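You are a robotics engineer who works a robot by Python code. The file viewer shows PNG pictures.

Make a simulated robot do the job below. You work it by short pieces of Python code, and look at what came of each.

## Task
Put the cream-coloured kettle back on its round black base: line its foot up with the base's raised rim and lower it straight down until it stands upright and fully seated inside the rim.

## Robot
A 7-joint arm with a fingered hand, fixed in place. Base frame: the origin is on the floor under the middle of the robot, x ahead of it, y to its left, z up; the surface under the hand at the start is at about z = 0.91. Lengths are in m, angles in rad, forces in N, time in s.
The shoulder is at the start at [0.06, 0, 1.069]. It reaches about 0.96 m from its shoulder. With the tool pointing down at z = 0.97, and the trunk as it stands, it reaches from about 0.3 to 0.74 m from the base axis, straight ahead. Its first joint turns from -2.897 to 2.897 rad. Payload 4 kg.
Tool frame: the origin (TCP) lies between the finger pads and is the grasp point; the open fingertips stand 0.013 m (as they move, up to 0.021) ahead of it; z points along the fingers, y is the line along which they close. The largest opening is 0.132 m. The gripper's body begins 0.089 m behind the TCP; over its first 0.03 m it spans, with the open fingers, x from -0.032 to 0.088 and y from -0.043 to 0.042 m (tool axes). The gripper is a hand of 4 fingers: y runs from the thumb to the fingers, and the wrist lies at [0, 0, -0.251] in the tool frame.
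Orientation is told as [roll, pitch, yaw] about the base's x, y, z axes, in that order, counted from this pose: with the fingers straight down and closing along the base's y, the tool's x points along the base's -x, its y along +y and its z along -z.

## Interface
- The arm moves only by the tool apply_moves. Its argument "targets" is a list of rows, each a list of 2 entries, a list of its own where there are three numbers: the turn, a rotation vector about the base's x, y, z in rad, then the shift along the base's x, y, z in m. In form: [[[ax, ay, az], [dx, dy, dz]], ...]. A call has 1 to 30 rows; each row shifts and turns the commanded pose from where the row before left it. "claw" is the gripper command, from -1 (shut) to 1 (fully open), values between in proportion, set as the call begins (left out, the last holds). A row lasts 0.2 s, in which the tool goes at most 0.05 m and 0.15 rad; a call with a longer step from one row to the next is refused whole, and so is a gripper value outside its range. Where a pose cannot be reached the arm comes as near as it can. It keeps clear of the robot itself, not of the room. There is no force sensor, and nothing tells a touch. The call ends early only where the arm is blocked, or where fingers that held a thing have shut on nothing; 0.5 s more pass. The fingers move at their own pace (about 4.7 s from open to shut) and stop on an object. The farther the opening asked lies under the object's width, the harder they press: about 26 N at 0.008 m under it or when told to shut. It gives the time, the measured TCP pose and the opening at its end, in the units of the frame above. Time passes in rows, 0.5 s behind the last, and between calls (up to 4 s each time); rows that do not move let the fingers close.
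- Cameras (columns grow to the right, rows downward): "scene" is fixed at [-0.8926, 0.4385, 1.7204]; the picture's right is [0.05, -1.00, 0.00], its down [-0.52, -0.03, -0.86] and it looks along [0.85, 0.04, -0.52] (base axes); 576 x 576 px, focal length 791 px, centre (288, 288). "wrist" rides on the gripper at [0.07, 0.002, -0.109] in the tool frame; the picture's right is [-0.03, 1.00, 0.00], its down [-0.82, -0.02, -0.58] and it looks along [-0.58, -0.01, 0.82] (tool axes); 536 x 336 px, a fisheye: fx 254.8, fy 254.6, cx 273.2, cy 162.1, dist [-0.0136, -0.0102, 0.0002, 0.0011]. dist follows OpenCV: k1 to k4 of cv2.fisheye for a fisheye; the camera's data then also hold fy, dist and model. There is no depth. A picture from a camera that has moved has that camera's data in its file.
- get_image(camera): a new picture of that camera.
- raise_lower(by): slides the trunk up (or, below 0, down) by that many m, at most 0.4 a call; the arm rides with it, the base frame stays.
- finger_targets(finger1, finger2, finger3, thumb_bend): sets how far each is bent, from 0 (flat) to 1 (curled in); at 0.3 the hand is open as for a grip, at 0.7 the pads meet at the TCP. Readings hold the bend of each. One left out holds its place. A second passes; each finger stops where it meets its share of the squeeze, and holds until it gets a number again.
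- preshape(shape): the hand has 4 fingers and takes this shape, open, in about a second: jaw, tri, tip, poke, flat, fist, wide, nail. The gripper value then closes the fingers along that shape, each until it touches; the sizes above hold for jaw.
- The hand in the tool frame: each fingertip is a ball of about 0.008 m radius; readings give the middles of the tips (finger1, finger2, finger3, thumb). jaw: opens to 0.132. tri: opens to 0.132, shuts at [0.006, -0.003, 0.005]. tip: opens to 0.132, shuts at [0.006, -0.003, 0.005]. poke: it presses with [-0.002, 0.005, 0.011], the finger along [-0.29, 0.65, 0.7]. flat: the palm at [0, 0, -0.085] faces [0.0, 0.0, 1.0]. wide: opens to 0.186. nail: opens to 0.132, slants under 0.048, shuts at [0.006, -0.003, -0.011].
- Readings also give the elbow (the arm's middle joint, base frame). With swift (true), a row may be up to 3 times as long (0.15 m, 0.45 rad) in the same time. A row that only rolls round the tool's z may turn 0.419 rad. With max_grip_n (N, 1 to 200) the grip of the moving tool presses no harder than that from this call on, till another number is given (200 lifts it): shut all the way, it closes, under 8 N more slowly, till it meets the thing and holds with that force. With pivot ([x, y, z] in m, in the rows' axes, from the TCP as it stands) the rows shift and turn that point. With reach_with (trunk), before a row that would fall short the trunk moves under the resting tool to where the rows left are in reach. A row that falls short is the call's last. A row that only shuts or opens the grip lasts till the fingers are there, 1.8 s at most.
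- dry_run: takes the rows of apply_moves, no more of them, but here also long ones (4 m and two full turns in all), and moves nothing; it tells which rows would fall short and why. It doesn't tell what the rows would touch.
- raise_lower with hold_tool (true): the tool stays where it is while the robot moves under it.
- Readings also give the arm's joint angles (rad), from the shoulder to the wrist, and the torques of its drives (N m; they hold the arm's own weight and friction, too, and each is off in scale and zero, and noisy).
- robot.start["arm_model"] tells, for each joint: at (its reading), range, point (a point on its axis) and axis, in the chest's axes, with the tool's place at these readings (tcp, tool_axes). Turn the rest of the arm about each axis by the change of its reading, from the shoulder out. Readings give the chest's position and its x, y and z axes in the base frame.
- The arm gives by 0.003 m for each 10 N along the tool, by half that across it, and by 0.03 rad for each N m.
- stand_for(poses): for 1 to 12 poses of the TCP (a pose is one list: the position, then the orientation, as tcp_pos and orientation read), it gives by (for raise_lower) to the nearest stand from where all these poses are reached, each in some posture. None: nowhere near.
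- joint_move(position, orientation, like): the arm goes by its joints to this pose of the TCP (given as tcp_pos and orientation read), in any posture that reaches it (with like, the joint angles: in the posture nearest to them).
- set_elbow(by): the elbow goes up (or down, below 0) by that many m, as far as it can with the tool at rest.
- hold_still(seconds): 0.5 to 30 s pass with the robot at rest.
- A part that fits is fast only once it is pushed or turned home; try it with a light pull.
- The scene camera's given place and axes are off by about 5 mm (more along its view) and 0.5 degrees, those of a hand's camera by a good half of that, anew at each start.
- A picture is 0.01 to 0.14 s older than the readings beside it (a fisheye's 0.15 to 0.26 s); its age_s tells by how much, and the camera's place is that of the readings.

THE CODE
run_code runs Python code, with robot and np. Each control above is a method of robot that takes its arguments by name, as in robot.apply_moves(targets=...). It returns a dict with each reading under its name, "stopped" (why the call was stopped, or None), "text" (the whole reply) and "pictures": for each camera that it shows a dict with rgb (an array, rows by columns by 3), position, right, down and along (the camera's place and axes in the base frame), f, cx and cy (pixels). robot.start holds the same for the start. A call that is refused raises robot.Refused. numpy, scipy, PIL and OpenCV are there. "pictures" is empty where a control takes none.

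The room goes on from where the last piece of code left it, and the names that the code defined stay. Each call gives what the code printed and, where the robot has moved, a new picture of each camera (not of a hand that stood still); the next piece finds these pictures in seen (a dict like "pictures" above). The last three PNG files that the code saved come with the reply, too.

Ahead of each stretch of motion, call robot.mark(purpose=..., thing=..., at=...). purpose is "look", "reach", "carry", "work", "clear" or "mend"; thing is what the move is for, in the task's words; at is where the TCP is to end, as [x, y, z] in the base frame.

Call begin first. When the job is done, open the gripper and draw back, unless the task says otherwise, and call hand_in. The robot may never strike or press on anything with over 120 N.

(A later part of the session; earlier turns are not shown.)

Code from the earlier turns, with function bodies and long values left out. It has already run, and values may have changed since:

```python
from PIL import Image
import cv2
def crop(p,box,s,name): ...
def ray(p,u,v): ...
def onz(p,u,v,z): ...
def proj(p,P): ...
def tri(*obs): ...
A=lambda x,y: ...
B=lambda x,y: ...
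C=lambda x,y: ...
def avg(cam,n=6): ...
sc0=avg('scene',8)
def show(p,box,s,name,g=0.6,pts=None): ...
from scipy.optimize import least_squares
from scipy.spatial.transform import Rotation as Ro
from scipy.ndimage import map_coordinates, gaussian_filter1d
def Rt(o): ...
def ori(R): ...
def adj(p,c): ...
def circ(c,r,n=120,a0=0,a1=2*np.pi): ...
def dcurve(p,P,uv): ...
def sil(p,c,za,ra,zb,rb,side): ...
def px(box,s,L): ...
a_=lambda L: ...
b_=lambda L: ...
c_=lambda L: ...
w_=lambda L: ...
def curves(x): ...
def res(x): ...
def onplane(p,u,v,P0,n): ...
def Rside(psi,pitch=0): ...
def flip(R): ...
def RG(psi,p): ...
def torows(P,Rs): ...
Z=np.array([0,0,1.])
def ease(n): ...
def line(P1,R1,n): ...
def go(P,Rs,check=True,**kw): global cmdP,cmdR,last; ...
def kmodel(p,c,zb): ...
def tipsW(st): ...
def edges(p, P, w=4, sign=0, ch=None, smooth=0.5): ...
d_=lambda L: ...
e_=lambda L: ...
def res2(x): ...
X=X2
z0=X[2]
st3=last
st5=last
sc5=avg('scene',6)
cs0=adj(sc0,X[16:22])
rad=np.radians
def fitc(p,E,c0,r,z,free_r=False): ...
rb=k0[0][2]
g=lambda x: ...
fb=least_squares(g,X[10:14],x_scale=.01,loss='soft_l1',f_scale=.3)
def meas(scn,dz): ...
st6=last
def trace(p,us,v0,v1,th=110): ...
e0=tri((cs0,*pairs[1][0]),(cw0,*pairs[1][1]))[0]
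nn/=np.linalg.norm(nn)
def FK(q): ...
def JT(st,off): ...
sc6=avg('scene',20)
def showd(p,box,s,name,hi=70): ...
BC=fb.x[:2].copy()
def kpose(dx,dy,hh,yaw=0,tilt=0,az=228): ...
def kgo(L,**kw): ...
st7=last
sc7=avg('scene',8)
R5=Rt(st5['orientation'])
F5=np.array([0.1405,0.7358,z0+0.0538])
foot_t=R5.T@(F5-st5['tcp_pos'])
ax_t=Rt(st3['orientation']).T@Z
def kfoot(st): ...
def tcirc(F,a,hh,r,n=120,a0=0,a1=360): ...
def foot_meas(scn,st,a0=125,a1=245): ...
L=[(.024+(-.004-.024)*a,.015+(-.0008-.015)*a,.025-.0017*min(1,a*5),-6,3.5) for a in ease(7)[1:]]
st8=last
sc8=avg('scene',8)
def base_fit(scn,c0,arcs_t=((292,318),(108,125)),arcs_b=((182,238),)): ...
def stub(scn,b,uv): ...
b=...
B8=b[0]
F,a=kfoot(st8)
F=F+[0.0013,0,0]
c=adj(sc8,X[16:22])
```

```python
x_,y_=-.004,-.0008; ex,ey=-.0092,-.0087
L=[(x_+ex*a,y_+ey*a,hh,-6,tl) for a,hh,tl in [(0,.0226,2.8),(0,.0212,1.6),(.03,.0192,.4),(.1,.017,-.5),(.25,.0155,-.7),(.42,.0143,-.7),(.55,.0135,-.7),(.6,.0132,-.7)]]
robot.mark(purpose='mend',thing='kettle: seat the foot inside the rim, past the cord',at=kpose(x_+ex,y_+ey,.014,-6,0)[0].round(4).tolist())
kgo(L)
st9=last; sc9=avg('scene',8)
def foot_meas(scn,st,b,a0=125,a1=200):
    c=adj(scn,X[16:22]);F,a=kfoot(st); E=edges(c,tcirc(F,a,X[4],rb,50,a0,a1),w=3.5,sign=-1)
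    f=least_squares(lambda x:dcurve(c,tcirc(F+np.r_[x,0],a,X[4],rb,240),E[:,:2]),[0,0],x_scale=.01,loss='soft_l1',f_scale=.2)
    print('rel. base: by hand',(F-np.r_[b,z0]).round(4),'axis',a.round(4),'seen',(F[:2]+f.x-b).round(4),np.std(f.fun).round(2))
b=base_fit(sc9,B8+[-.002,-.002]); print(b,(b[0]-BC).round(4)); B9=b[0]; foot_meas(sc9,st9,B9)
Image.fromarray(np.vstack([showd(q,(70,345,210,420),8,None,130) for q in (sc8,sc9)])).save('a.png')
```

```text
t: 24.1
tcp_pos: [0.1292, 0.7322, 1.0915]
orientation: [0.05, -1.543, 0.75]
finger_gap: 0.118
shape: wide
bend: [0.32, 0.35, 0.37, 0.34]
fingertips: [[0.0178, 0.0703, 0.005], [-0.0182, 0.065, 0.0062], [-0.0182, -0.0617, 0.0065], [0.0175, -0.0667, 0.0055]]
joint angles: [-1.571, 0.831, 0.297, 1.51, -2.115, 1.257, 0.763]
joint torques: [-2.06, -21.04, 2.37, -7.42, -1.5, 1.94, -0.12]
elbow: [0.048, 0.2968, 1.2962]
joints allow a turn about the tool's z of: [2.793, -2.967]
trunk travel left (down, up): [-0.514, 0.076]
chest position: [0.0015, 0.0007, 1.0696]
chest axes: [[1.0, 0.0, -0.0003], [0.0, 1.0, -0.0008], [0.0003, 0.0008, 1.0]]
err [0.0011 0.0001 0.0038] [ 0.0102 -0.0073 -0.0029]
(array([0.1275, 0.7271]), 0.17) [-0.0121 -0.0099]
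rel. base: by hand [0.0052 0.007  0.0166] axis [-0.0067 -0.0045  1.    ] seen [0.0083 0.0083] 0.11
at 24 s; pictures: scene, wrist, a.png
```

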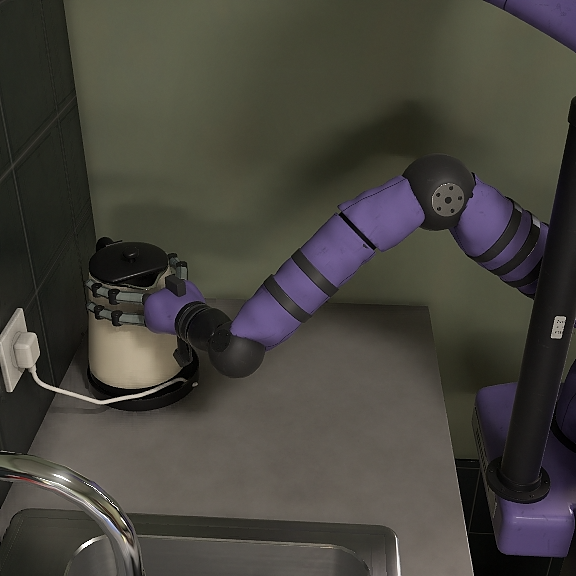

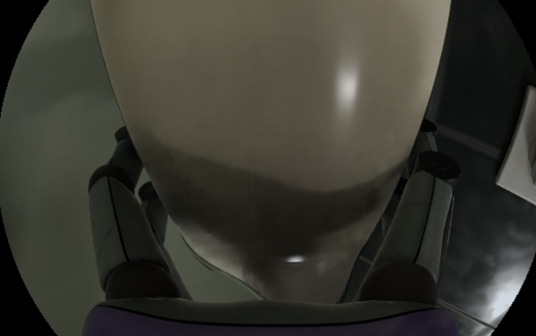

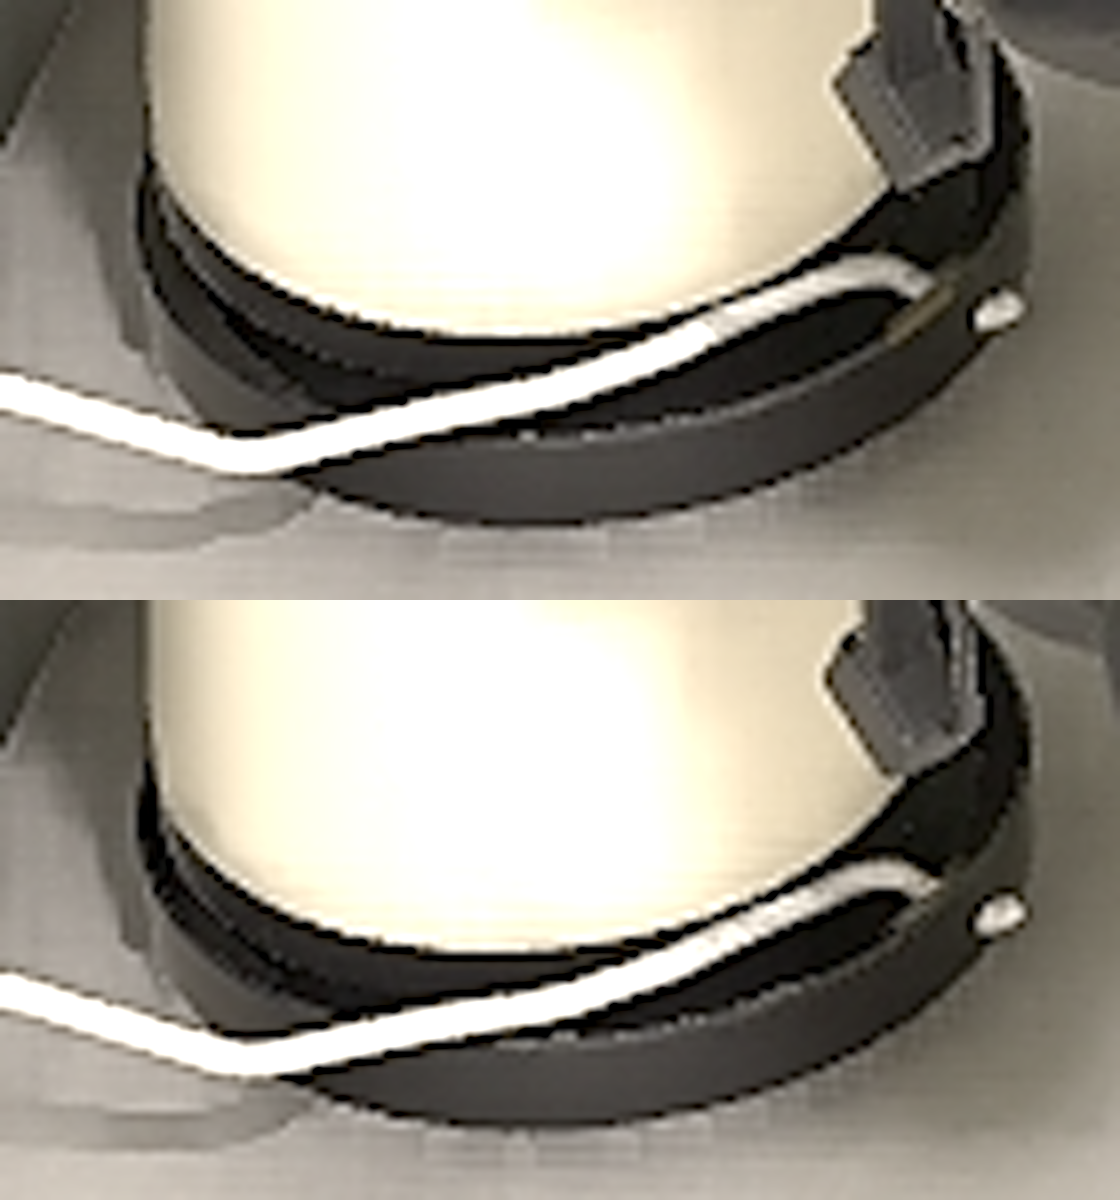

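```python
def wrench(st,ref):
    dt=np.array(st['joint torques'])-ref['joint torques']; J=JT(st,-0.16*Z); w=1/np.array([1,1.5,1,1,.4,.4,.1])
    A_=np.vstack([J*w[:,None],np.diag([0,0,0,1,1,3.])]); W=np.linalg.lstsq(A_,np.r_[-dt*w,np.zeros(6)],rcond=None)[0]; print('wrench',W.round(2))
wrench(st9,st8)
x_,y_=L[-1][:2]; ex,ey=-.0068,-.0082
L=[(x_+ex*a,y_+ey*a,.0132-.0017*a,-6,-.7) for a in ease(6)[1:]]
kgo(L)
st10=last; sc10=avg('scene',8); wrench(st10,st8)
b=base_fit(sc10,B9+[-.001,-.001]); print(b,(b[0]-BC).round(4)); B10=b[0]; foot_meas(sc10,st10,B10)
Image.fromarray(np.vstack([showd(q,(70,345,210,420),8,None,130) for q in (sc9,sc10)])).save('a.png')
```

```text
wrench [ 2.53  1.87  7.27  0.47 -0.28 -0.04]
t: 25.8
tcp_pos: [0.1225, 0.7232, 1.0923]
orientation: [0.05, -1.543, 0.75]
finger_gap: 0.1181
shape: wide
bend: [0.32, 0.35, 0.37, 0.34]
fingertips: [[0.0183, 0.0699, 0.0054], [-0.0182, 0.065, 0.0062], [-0.0182, -0.0617, 0.0065], [0.0175, -0.0667, 0.0055]]
joint angles: [-1.58, 0.817, 0.302, 1.543, -2.11, 1.278, 0.775]
joint torques: [-2.66, -19.08, 3.3, -5.9, -0.88, 1.15, -0.13]
elbow: [0.048, 0.2945, 1.2976]
joints allow a turn about the tool's z of: [2.793, -2.793]
trunk travel left (down, up): [-0.514, 0.076]
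chest position: [-0.0002, 0.0005, 1.0696]
chest axes: [[1.0, 0.0, -0.0003], [0.0, 1.0, -0.0006], [0.0003, 0.0006, 1.0]]
err [ 0.0012 -0.0007  0.0063] [ 0.0102 -0.0073 -0.0029]
wrench [ 3.64  2.85 10.01  0.55 -0.32 -0.06]
(array([0.1282, 0.7295]), 1.15) [-0.0114 -0.0075]
rel. base: by hand [-0.0022 -0.0044  0.0174] axis [-0.0067 -0.0045  1.    ] seen [-0.0006 -0.0034] 0.09
at 26 s; pictures: scene, wrist, a.png
```

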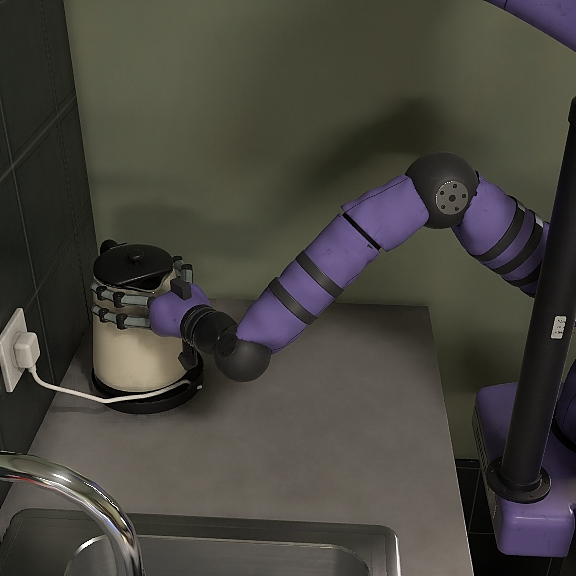

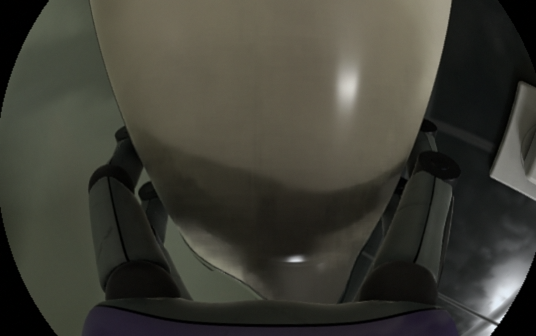

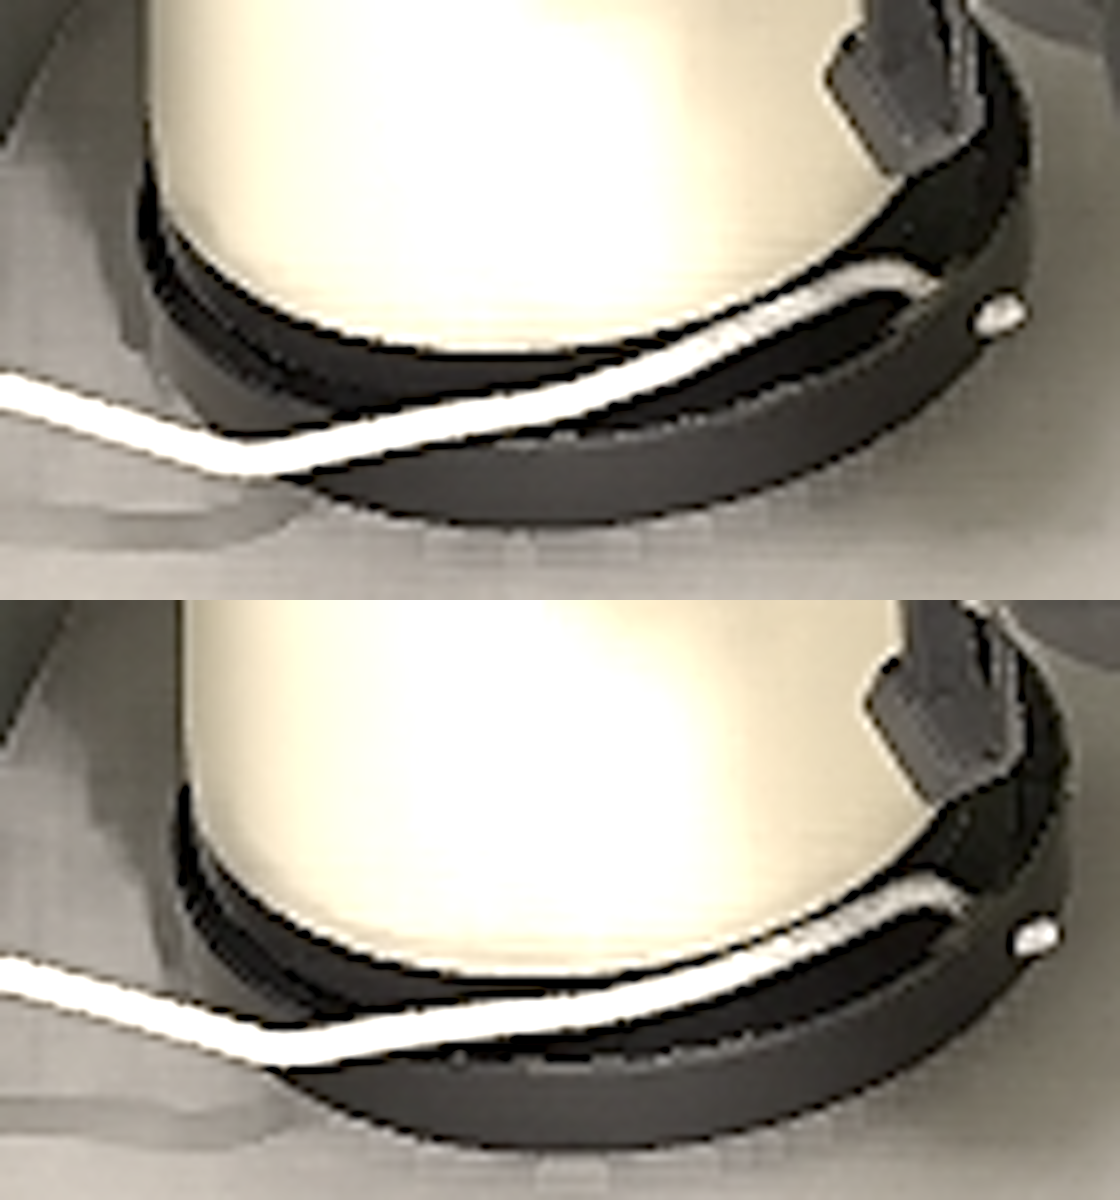

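```python
sc10=avg('scene',16); wr10=avg('wrist',4)
b=base_fit(sc10,B9+[-.0065,-.008]); B10=b[0]; print(b,(B10-BC).round(4),stub(sc10,B10,(199,387)),stub(sc9,B9,(194,384))); foot_meas(sc10,st10,B10)
def lid_meas(scn,st,b):
    c=adj(scn,X[16:22]);F,a=kfoot(st); E=edges(c,tcirc(F,a,X[9],X[8],40,-65,15),w=3,sign=1)
    f=least_squares(lambda x:dcurve(c,tcirc(F+np.r_[x,0],a,X[9],X[8],240),E[:,:2]),[0,0],x_scale=.01,loss='soft_l1',f_scale=.2)
    print('lid vs hand',f.x.round(4),'lid rel base',((F+a*X[9])[:2]+f.x-b).round(4),np.std(f.fun).round(2))
for q,s_,b_0 in ((sc5,st5,BC),(sc6,st6,BC),(sc8,st8,B8),(sc9,st9,B9),(sc10,st10,B10)):
    foot_meas(q,s_,b_0); lid_meas(q,s_,b_0)
rows=[]
for q,b_0 in ((sc0,BC),(sc6,BC),(sc7,BC+[-.0016,.001]),(sc8,B8),(sc9,B9),(sc10,B10)):
    u,v=proj(cs0,np.r_[b_0,z0+.02])[0]; M=np.array([[1/8,0,u-8],[0,1/8,v-12]])
    a=cv2.warpAffine(q['f32'],M,(600,400),flags=cv2.INTER_CUBIC|cv2.WARP_INVERSE_MAP); rows.append((255*np.clip(a/210,0,1)**.55).astype(np.uint8))
Image.fromarray(np.vstack([np.hstack(rows[i:i+2]) for i in (0,2,4)])).save('a.png')
Image.fromarray(np.vstack([showd(q,(20,358,210,412),6,None,220) for q in (sc0,sc6,sc7,sc8,sc10)])).save('b.png')
```

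```text
(array([0.1208, 0.7181]), 0.16) [-0.0188 -0.0189] (np.float64(0.0926), np.float64(252.3)) (np.float64(0.0935), np.float64(251.9))
rel. base: by hand [0.0052 0.007  0.0174] axis [-0.0067 -0.0045  1.    ] seen [0.0068 0.008 ] 0.09
rel. base: by hand [ 0.0009 -0.0012  0.0538] axis [-5.2e-03  4.0e-04  1.0e+00] seen [ 0.0014 -0.001 ] 0.09
lid vs hand [-0.0013  0.0009] lid rel base [-0.0015 -0.0003] 0.12
rel. base: by hand [-0.0008  0.0026  0.021 ] axis [ 0.0031 -0.0125  0.9999] seen [0.0008 0.003 ] 0.1
lid vs hand [-0.      0.0011] lid rel base [-0.0002  0.0013] 0.23
rel. base: by hand [0.0079 0.0086 0.0232] axis [-0.0504 -0.0478  0.9976] seen [0.0092 0.0088] 0.08
lid vs hand [-0.0008  0.0007] lid rel base [-0.0028 -0.0001] 0.08
rel. base: by hand [0.0052 0.007  0.0166] axis [-0.0067 -0.0045  1.    ] seen [0.0083 0.0083] 0.11
lid vs hand [0.0016 0.0015] lid rel base [0.0055 0.0076] 0.11
rel. base: by hand [0.0052 0.007  0.0174] axis [-0.0067 -0.0045  1.    ] seen [0.0068 0.008 ] 0.09
lid vs hand [-0.0003  0.0014] lid rel base [0.0035 0.0075] 0.12
at 26 s; pictures: a.png, b.png
```

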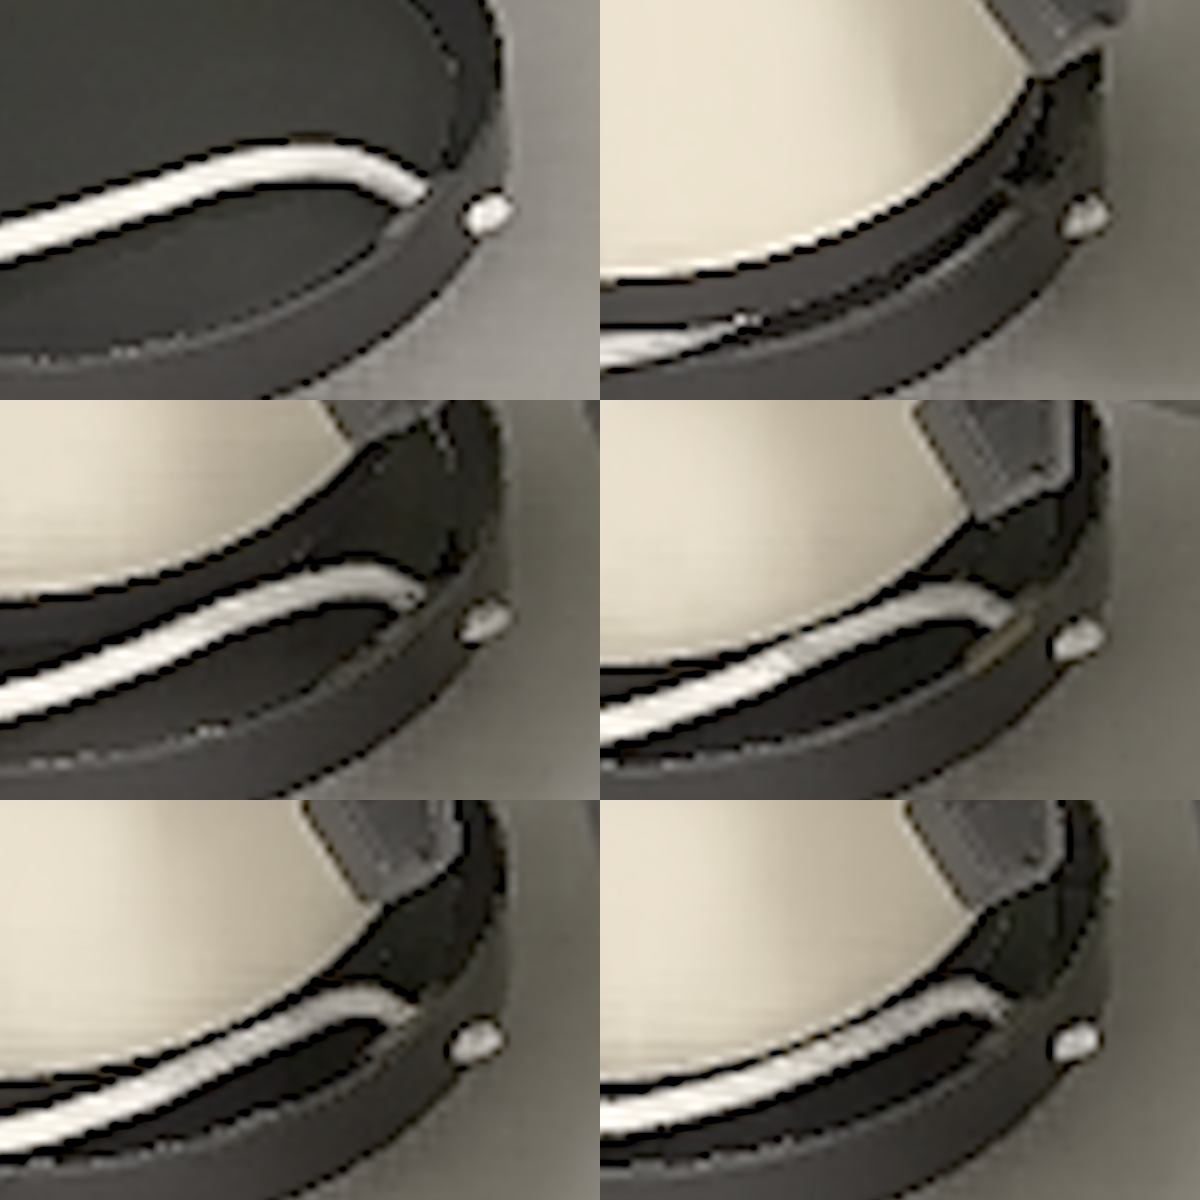

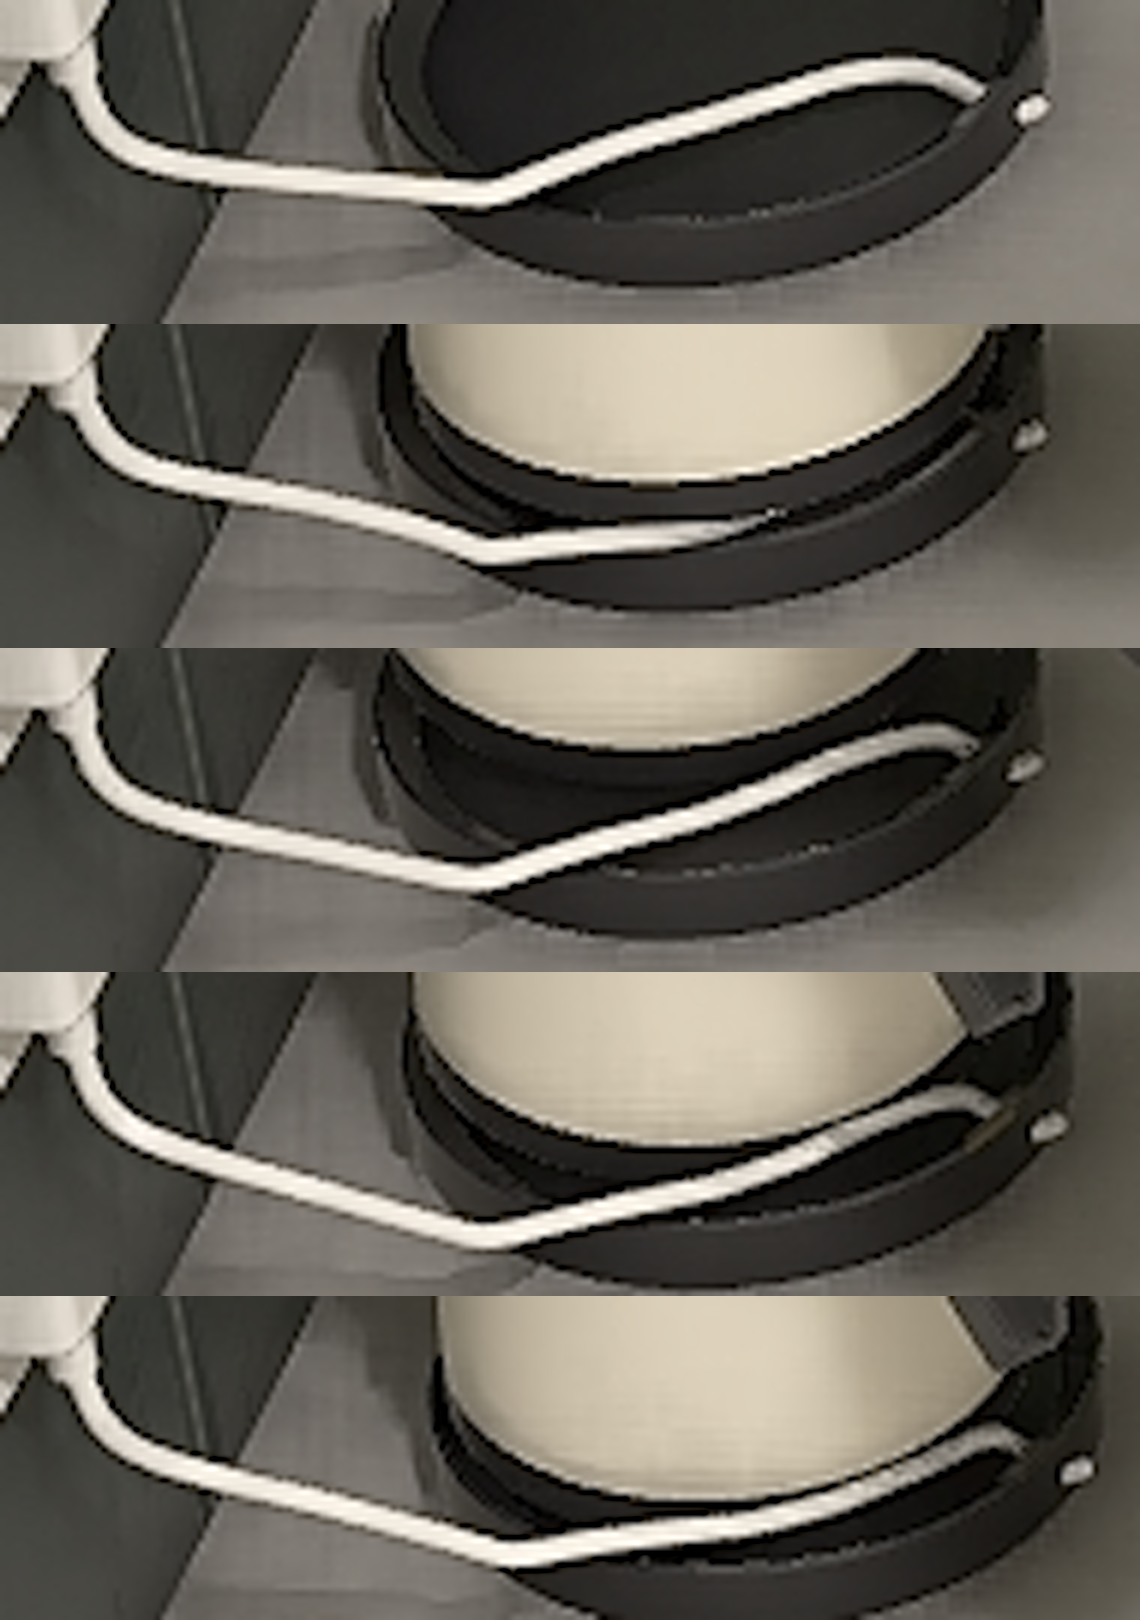

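```python
L=[(-.0148,-.0124,.0115,-6,.5,228)]+[(-.0135+.045*a,-.0112+.001*a,.0115,-6-18*a,1.6,228-18*a) for a in ease(10)[1:]]
robot.mark(purpose='mend',thing='base: slide it back and turn its cord away from the seat',at=kpose(*L[-1])[0].round(4).tolist())
kgo(L)
st11=last; sc11=avg('scene',10); wrench(st11,st8)
F,a=kfoot(st11); print(F-np.r_[BC,z0],a)
showd(sc11,(70,300,230,420),7,'a.png',130);
```

```text
t: 28.5
tcp_pos: [0.1587, 0.7238, 1.0922]
orientation: [1.611, -1.559, -1.118]
finger_gap: 0.118
shape: wide
bend: [0.32, 0.35, 0.37, 0.34]
fingertips: [[0.0184, 0.0701, 0.0049], [-0.0184, 0.0661, 0.0064], [-0.0182, -0.0617, 0.0065], [0.0175, -0.0667, 0.0055]]
joint angles: [-1.621, 0.979, 0.274, 1.218, -1.918, 1.463, 0.606]
joint torques: [4.65, -18.91, -2.09, -6.03, -0.55, 1.8, -0.29]
elbow: [0.0341, 0.3271, 1.2439]
joints allow a turn about the tool's z of: [2.443, -3.491]
trunk travel left (down, up): [-0.514, 0.076]
chest position: [0.0001, 0.0004, 1.0699]
chest axes: [[1.0, 0.0, 0.0003], [0.0, 1.0, -0.0002], [-0.0003, 0.0002, 1.0]]
err [-0.0053 -0.0014  0.0063] [0.0098 0.0047 0.0043]
wrench [-7.91 -4.16 14.07  0.78 -1.01 -0.14]
[ 0.0262145  -0.00883058  0.01748166] [-0.02770789 -0.02476781  0.99930918]
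at 29 s; pictures: scene, wrist, a.png
```

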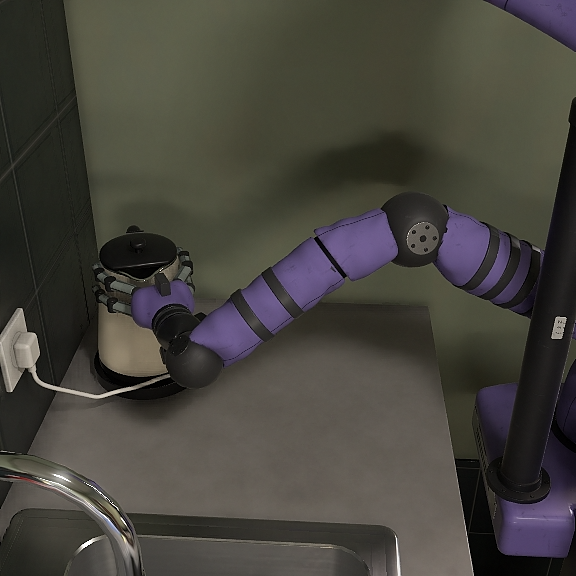

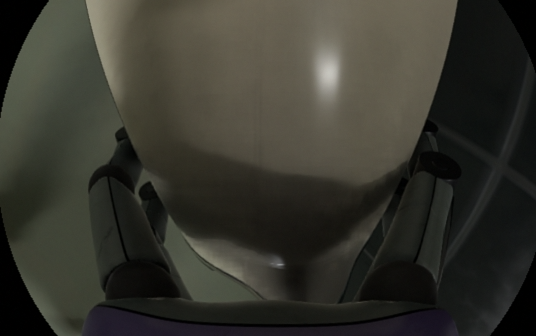

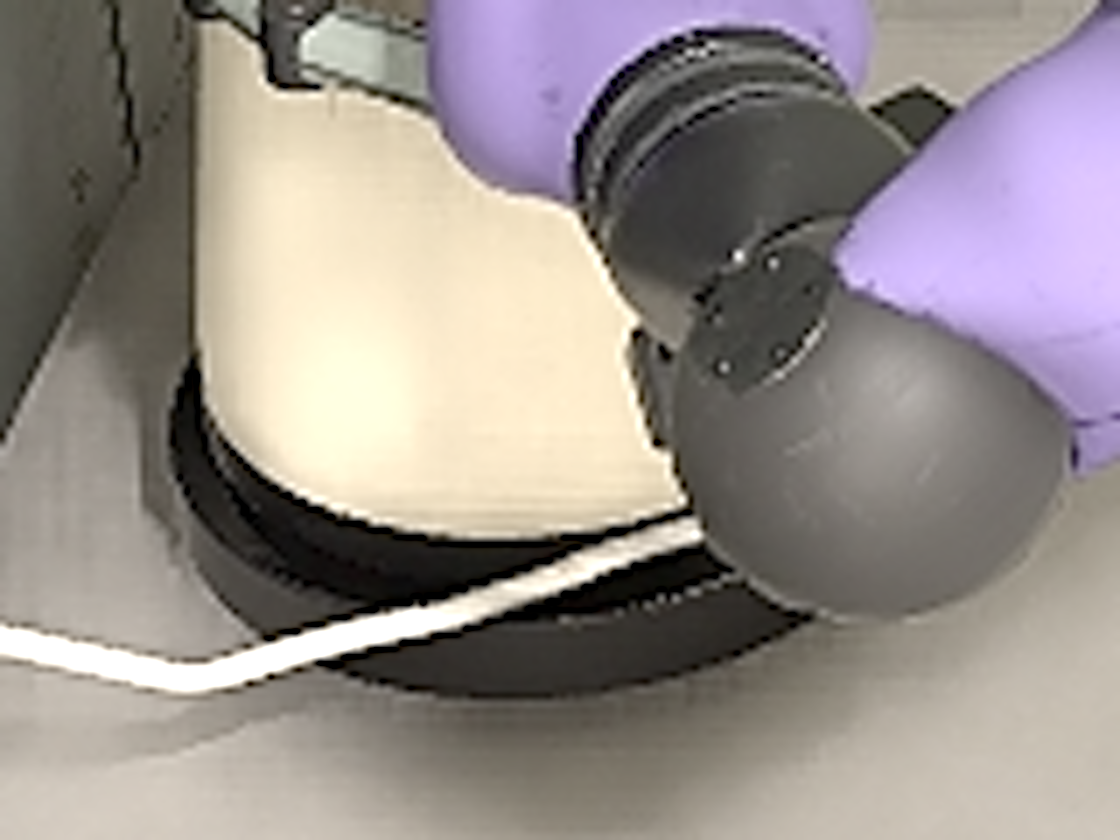

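```python
b=base_fit(sc11,BC+[.016,-.011],((103,130),),((180,215),(150,158))); B11=b[0]; print(b,(B11-BC).round(4)); foot_meas(sc11,st11,B11,120,195); lid_meas(sc11,st11,B11)
c=adj(sc11,X[16:22]); F,a=kfoot(st11)
show(c,(85,345,195,410),11,'a.png',0.45,pts=[(tcirc(F,a,0,X[3]),(0,255,0)),(circ((*B11,z0+.0216),.0896),(255,0,0))])
```

```text
(array([0.1552, 0.7234]), 0.68) [ 0.0156 -0.0136]
rel. base: by hand [0.0106 0.0048 0.0175] axis [-0.0277 -0.0248  0.9993] seen [0.0128 0.0064] 0.1
lid vs hand [0.0002 0.0016] lid rel base [0.0054 0.0015] 0.13
at 29 s; pictures: a.png
```

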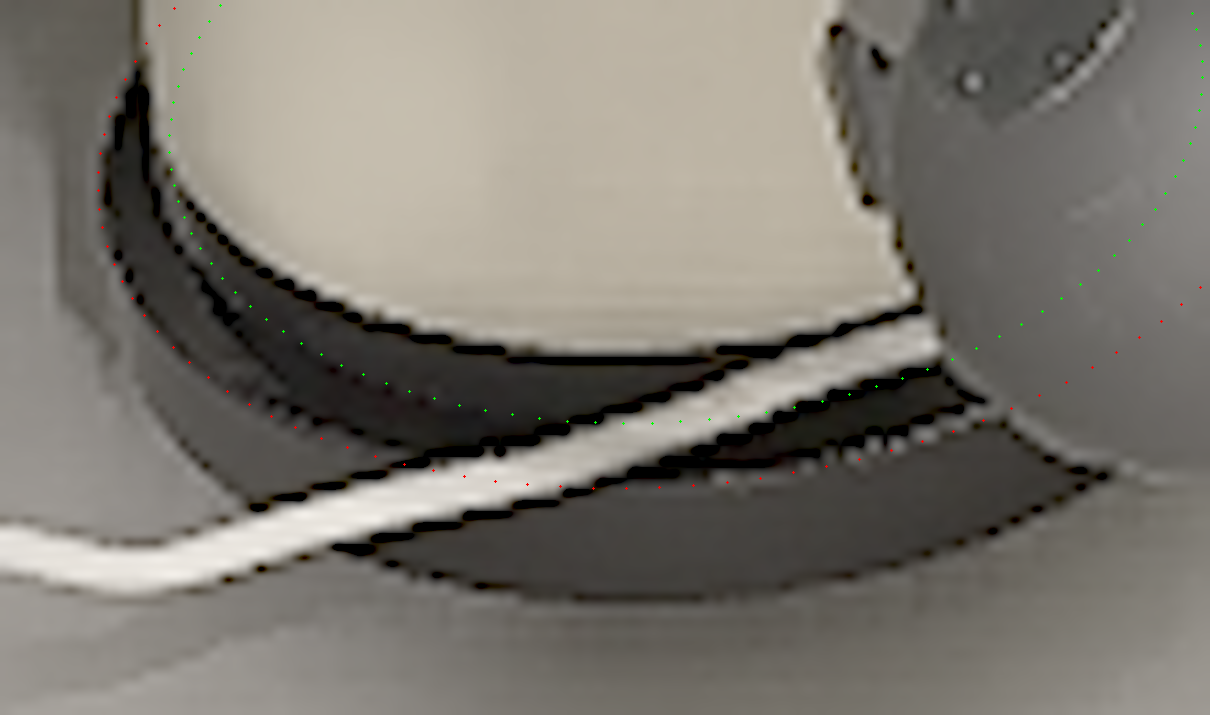

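```python
def clipd(q,hi): 
    p=dict(q); p['f32']=np.minimum(q['f32'],hi); return p
print(sc11['f32'][362,86:100].mean(1).round(), sc11['f32'][394:404,145].mean(1).round())
b=base_fit(clipd(sc11,45),B11+[.0008,-.0008],((98,122),),((185,218),)); print(b)
B11=b[0] if b[1]<0.3 else B11+[.0008,-.0008]
x_,y_=.0255,-.0077; x1,y1=B11-BC-[.0018,.0003]
L=[(.028,-.009,.016,-24,1.5,210),(x_,y_,.020,-24,1.4,210)]+[(x_+(x1-x_)*a,y_+(y1-y_)*a,.0205-.001*a,-24,1.3,210) for a in ease(5)[1:]]
robot.mark(purpose='mend',thing='kettle: line the foot up with the rim',at=kpose(*L[-1])[0].round(4).tolist())
kgo(L)
st12=last; sc12=avg('scene',10); wrench(st12,st8)
for c0 in (B11,B11+[-.004,-.002],B11+[-.008,-.004]): print(base_fit(clipd(sc12,45),c0,((98,122),),((188,215),)))
foot_meas(sc12,st12,B11,120,190)
Image.fromarray(np.vstack([showd(q,(80,340,200,410),9,None,110) for q in (sc11,sc12)])).save('a.png')
```

```text
[56. 56. 57. 49. 27. 27. 29. 37.  2.  3.  4.  4.  2.  0.] [13. 13. 12. 11. 11.  7. 30. 25. 27. 27.]
(array([0.1552, 0.7233]), 0.08)
t: 30.4
tcp_pos: [0.146, 0.721, 1.0943]
orientation: [0.081, -1.568, 0.412]
finger_gap: 0.1181
shape: wide
bend: [0.33, 0.35, 0.37, 0.34]
fingertips: [[0.0184, 0.0701, 0.0049], [-0.0177, 0.0654, 0.006], [-0.0182, -0.0617, 0.0065], [0.0189, -0.0667, 0.0051]]
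joint angles: [-1.644, 0.97, 0.278, 1.223, -1.901, 1.482, 0.592]
joint torques: [-0.5, -27.79, -1.11, -11.06, -4.27, 3.13, -0.12]
elbow: [0.0289, 0.3232, 1.2498]
joints allow a turn about the tool's z of: [2.443, -3.491]
trunk travel left (down, up): [-0.514, 0.076]
chest position: [-0.0002, 0.001, 1.0701]
chest axes: [[1.0, 0.0, -0.0004], [0.0, 1.0, -0.0013], [0.0004, 0.0013, 1.0]]
err [-0.001  -0.0008  0.0004] [ 0.0007 -0.0024  0.0043]
wrench [-1.27 -5.41  0.31  0.73  0.16 -0.13]
(array([0.1649, 0.7248]), 1.08)
(array([0.1458, 0.7177]), 0.1)
(array([0.1458, 0.7177]), 0.1)
rel. base: by hand [-0.0017  0.0002  0.0196] axis [-0.0303 -0.013   0.9995] seen [-0.     0.001] 0.07
at 30 s; pictures: scene, wrist, a.png
```

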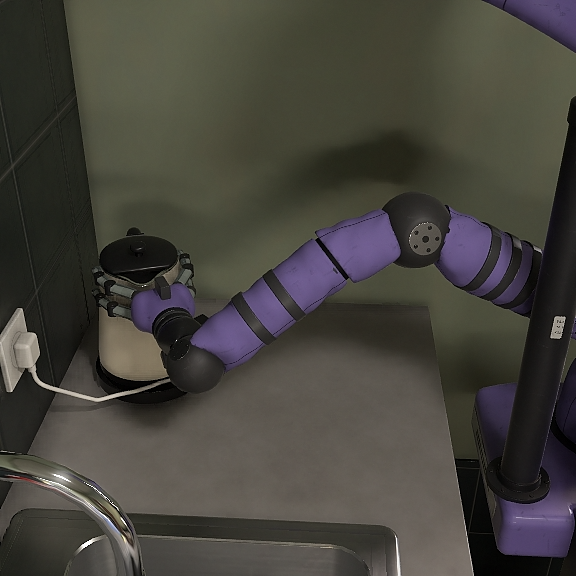

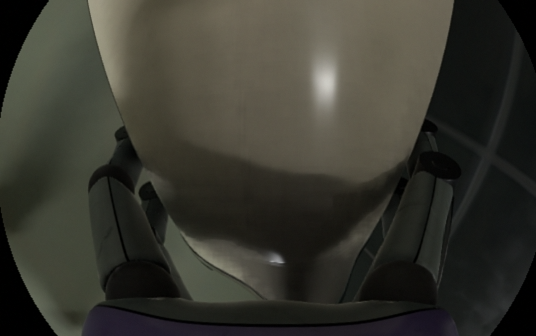

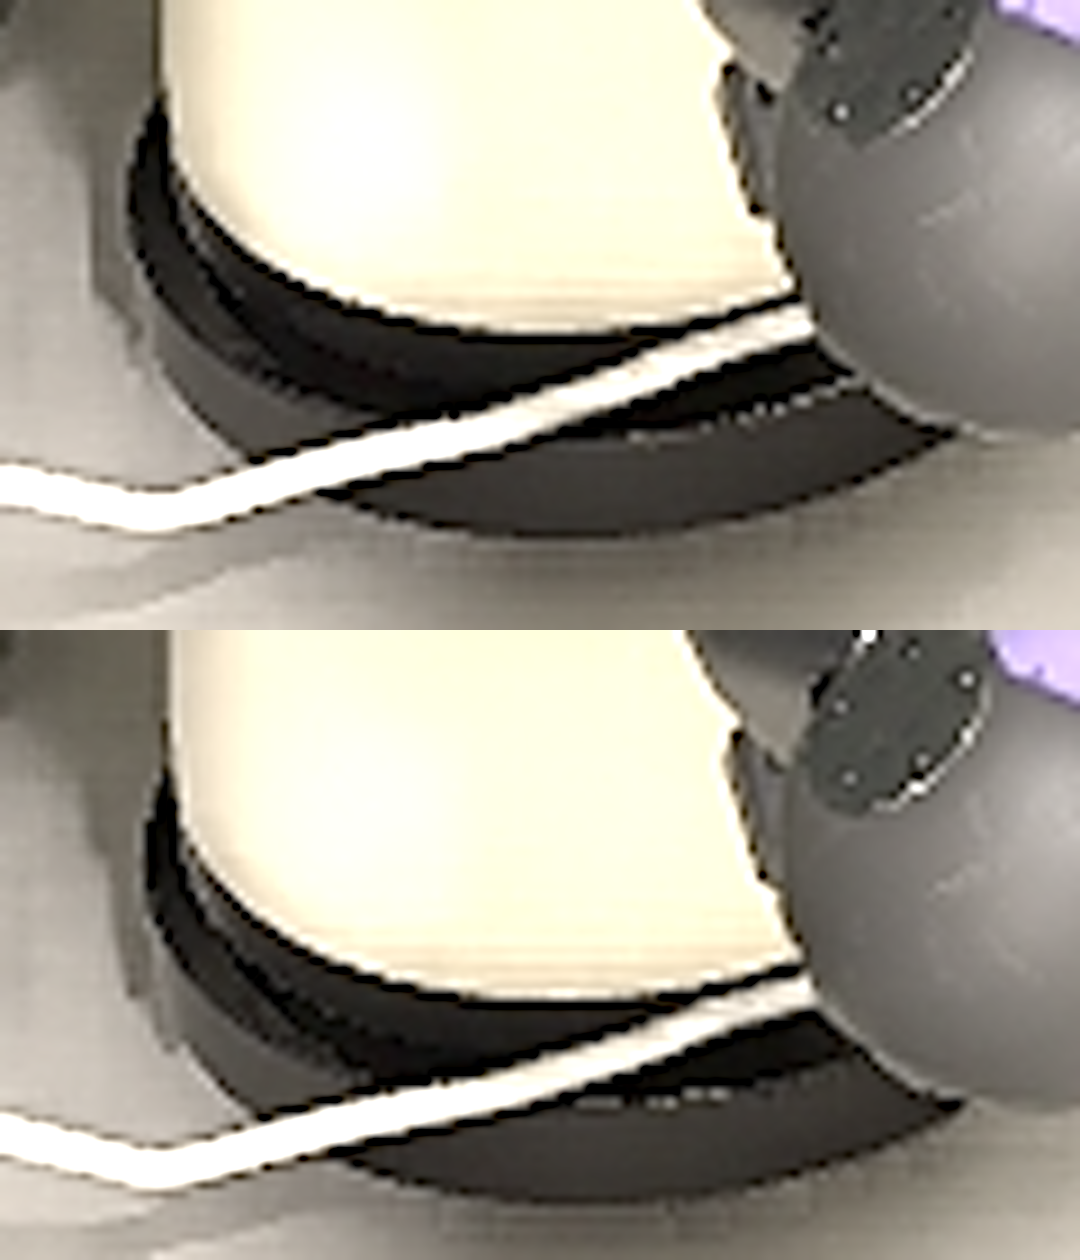

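```python
B12=np.array([0.1458,0.7177]); x_,y_=L[-1][:2]
L=[(x_+.003*min(1,a*6),y_+.002*min(1,a*6),.0195+.0025*min(1,a*8),-24+27*a,1.3+.9*min(1,a*6),210) for a in ease(8)[1:]]
robot.mark(purpose='mend',thing='kettle: turn back, ready to twist the foot past the cord',at=kpose(*L[-1])[0].round(4).tolist())
kgo(L)
st13=last; sc13=avg('scene',12); wr13=avg('wrist',3); wrench(st13,st8)
b=base_fit(clipd(sc13,45),B12,((290,315),(100,122)),((188,225),)); B13=b[0]; print(b,(B13-BC).round(4))
foot_meas(sc13,st13,B13,120,195)
showd(sc13,(85,330,220,415),9,'a.png',130);
```

```text
t: 32.5
tcp_pos: [0.1459, 0.7212, 1.096]
orientation: [-1.568, -1.549, 2.531]
finger_gap: 0.118
shape: wide
bend: [0.33, 0.35, 0.37, 0.34]
fingertips: [[0.0184, 0.0701, 0.0049], [-0.0177, 0.0654, 0.006], [-0.0182, -0.0617, 0.0065], [0.0189, -0.0667, 0.0051]]
joint angles: [-1.503, 0.733, 0.253, 1.712, -2.342, 1.159, 0.934]
joint torques: [-0.89, -25.75, 1.01, -12.31, -2.75, 4.81, -0.14]
elbow: [0.0704, 0.274, 1.3209]
joints allow a turn about the tool's z of: [2.618, -2.269]
trunk travel left (down, up): [-0.514, 0.076]
chest position: [-0.0003, 0.001, 1.0701]
chest axes: [[1.0, 0.0, -0.0003], [0.0, 1.0, -0.0013], [0.0003, 0.0013, 1.0]]
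err [-0.002   0.0002 -0.0003] [-0.0089 -0.0006  0.0032]
wrench [ 0.69  2.94 -1.37 -0.23  0.01  0.21]
(array([0.1459, 0.7177]), 0.31) [ 0.0063 -0.0193]
rel. base: by hand [0.0087 0.0075 0.0214] axis [-0.0407 -0.015   0.9991] seen [0.0109 0.006 ] 0.09
at 33 s; pictures: scene, wrist, a.png
```

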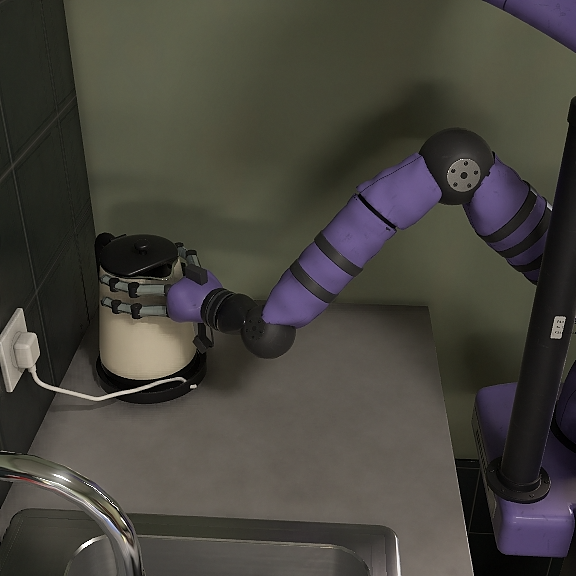

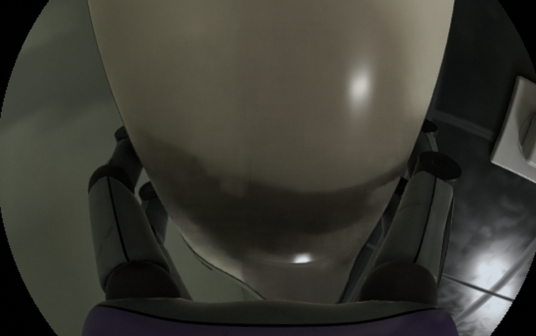

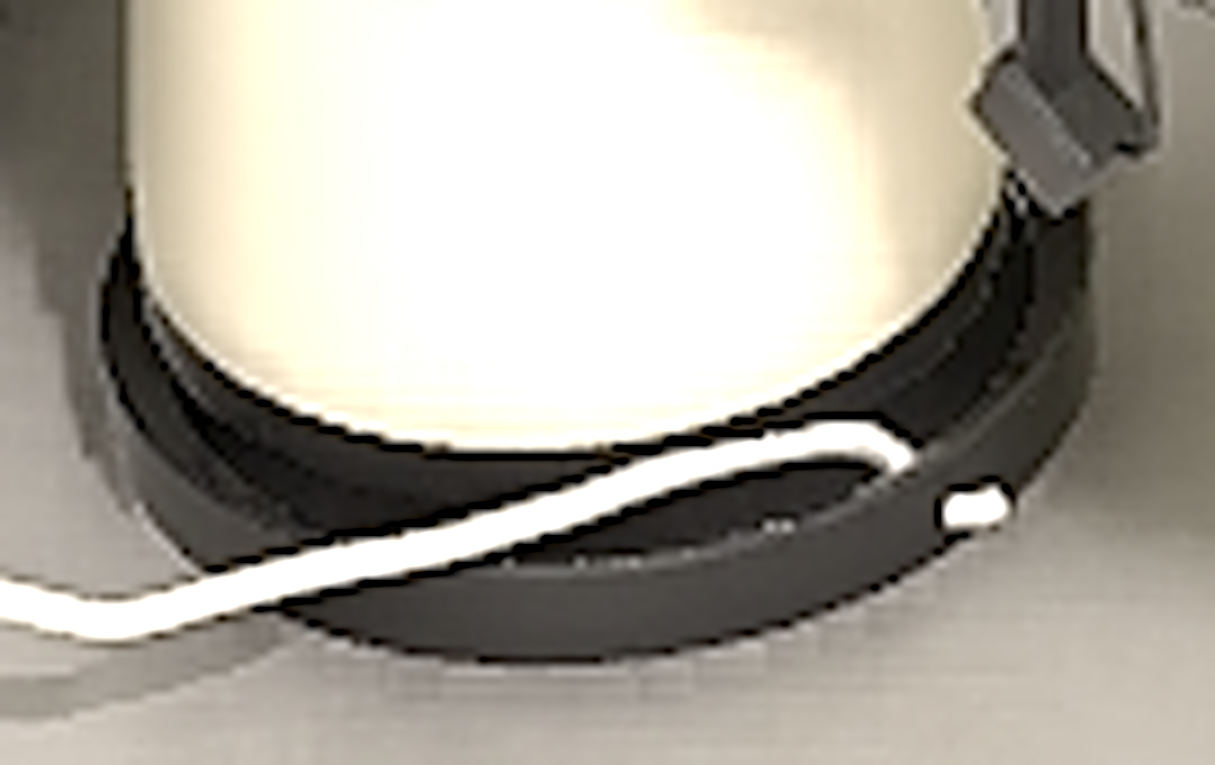

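```python
print('root',stub(sc13,B13,(193,386)))
RF=.0776
def pivot(s,dyaw,n):
    x,y,hh,yw,tl,az=s; d=np.r_[np.cos(rad(az)),np.sin(rad(az))]; out=[]
    for a in ease(n)[1:]:
        m=RF*rad(dyaw*a)*np.r_[d[1],-d[0]]; out.append((x+m[0],y+m[1],hh,yw+dyaw*a,tl,az))
    return out
def blend(s,t,n): return [tuple(np.array(s)+(np.array(t)-np.array(s))*a) for a in ease(n)[1:]]
s=L[-1]
L=blend(s,(s[0],s[1]+.001,.021,s[3],3.6,258),2)
L+=blend(L[-1],(s[0],s[1]+.001,.0115,s[3],3.6,258),2)
L+=pivot(L[-1],5,3); s=L[-1]
L+=blend(s,(s[0]+.001,s[1]-.001,s[2],s[3],3.4,178),3)
L+=pivot(L[-1],-6.5,4)
robot.mark(purpose='mend',thing='kettle: walk the foot into the rim, past the cord',at=kpose(*L[-1])[0].round(4).tolist())
kgo(L)
def state(prev_b,prev_sc):
    st=last; q=avg('scene',10); wrench(st,st8)
    b=min((base_fit(clipd(q,45),prev_b+d,((290,315),(100,122)),((188,225),)) for d in ([0,0],[-.005,0],[0,-.005],[-.005,-.005],[.005,0],[0,.005],[.005,.005])),key=lambda r:r[1])
    az=np.arange(200,275,.5); uv=proj(cs0,np.c_[b[0][0]+.0928*np.cos(rad(az)),b[0][1]+.0928*np.sin(rad(az)),np.full(len(az),z0+.009)])
    g=gaussian_filter1d(map_coordinates(q['f32'].mean(2),[uv[:,1],uv[:,0]],order=1),3)
    print('base',b,'moved',(b[0]-BC).round(4),'turned',az[np.argmax(g)]-258)
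    foot_meas(q,st,b[0],120,190); lid_meas(q,st,b[0])
    Image.fromarray(np.vstack([showd(p,(75,340,220,415),8,None,130) for p in (prev_sc,q)])).save('a.png')
    return st,q,b[0]
st14,sc14,B14=state(B13,sc13)
```

```text
root (np.float64(0.0928), np.float64(235.9))
t: 35.8
tcp_pos: [0.1376, 0.7137, 1.0916]
orientation: [-1.728, -1.548, 2.664]
finger_gap: 0.1185
shape: wide
bend: [0.33, 0.35, 0.37, 0.34]
fingertips: [[0.0184, 0.0701, 0.0049], [-0.0177, 0.0654, 0.006], [-0.0183, -0.0635, 0.0057], [0.0189, -0.0667, 0.0051]]
joint angles: [-1.527, 0.749, 0.257, 1.705, -2.302, 1.199, 0.918]
joint torques: [-2.28, -15.42, 1.89, -4.56, -0.83, 0.75, -0.61]
elbow: [0.0611, 0.2798, 1.3165]
joints allow a turn about the tool's z of: [2.793, -2.094]
trunk travel left (down, up): [-0.514, 0.076]
chest position: [-0.0008, -0.0003, 1.0705]
chest axes: [[1.0, 0.0, -0.0004], [0.0, 1.0, 0.0], [0.0004, 0.0, 1.0]]
err [-0.0002 -0.0034  0.0061] [0.014  0.0225 0.003 ]
wrench [ 2.62  4.47 13.23  0.47  0.2   0.07]
base (array([0.1376, 0.709 ]), 0.56) moved [-0.002 -0.028] turned -25.5
rel. base: by hand [0.0093 0.0089 0.017 ] axis [-0.0438 -0.0164  0.9989] seen [0.01  0.009] 0.11
lid vs hand [-0.0013  0.    ] lid rel base [-0.0007  0.0057] 0.54
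at 36 s; pictures: scene, wrist, a.png
```

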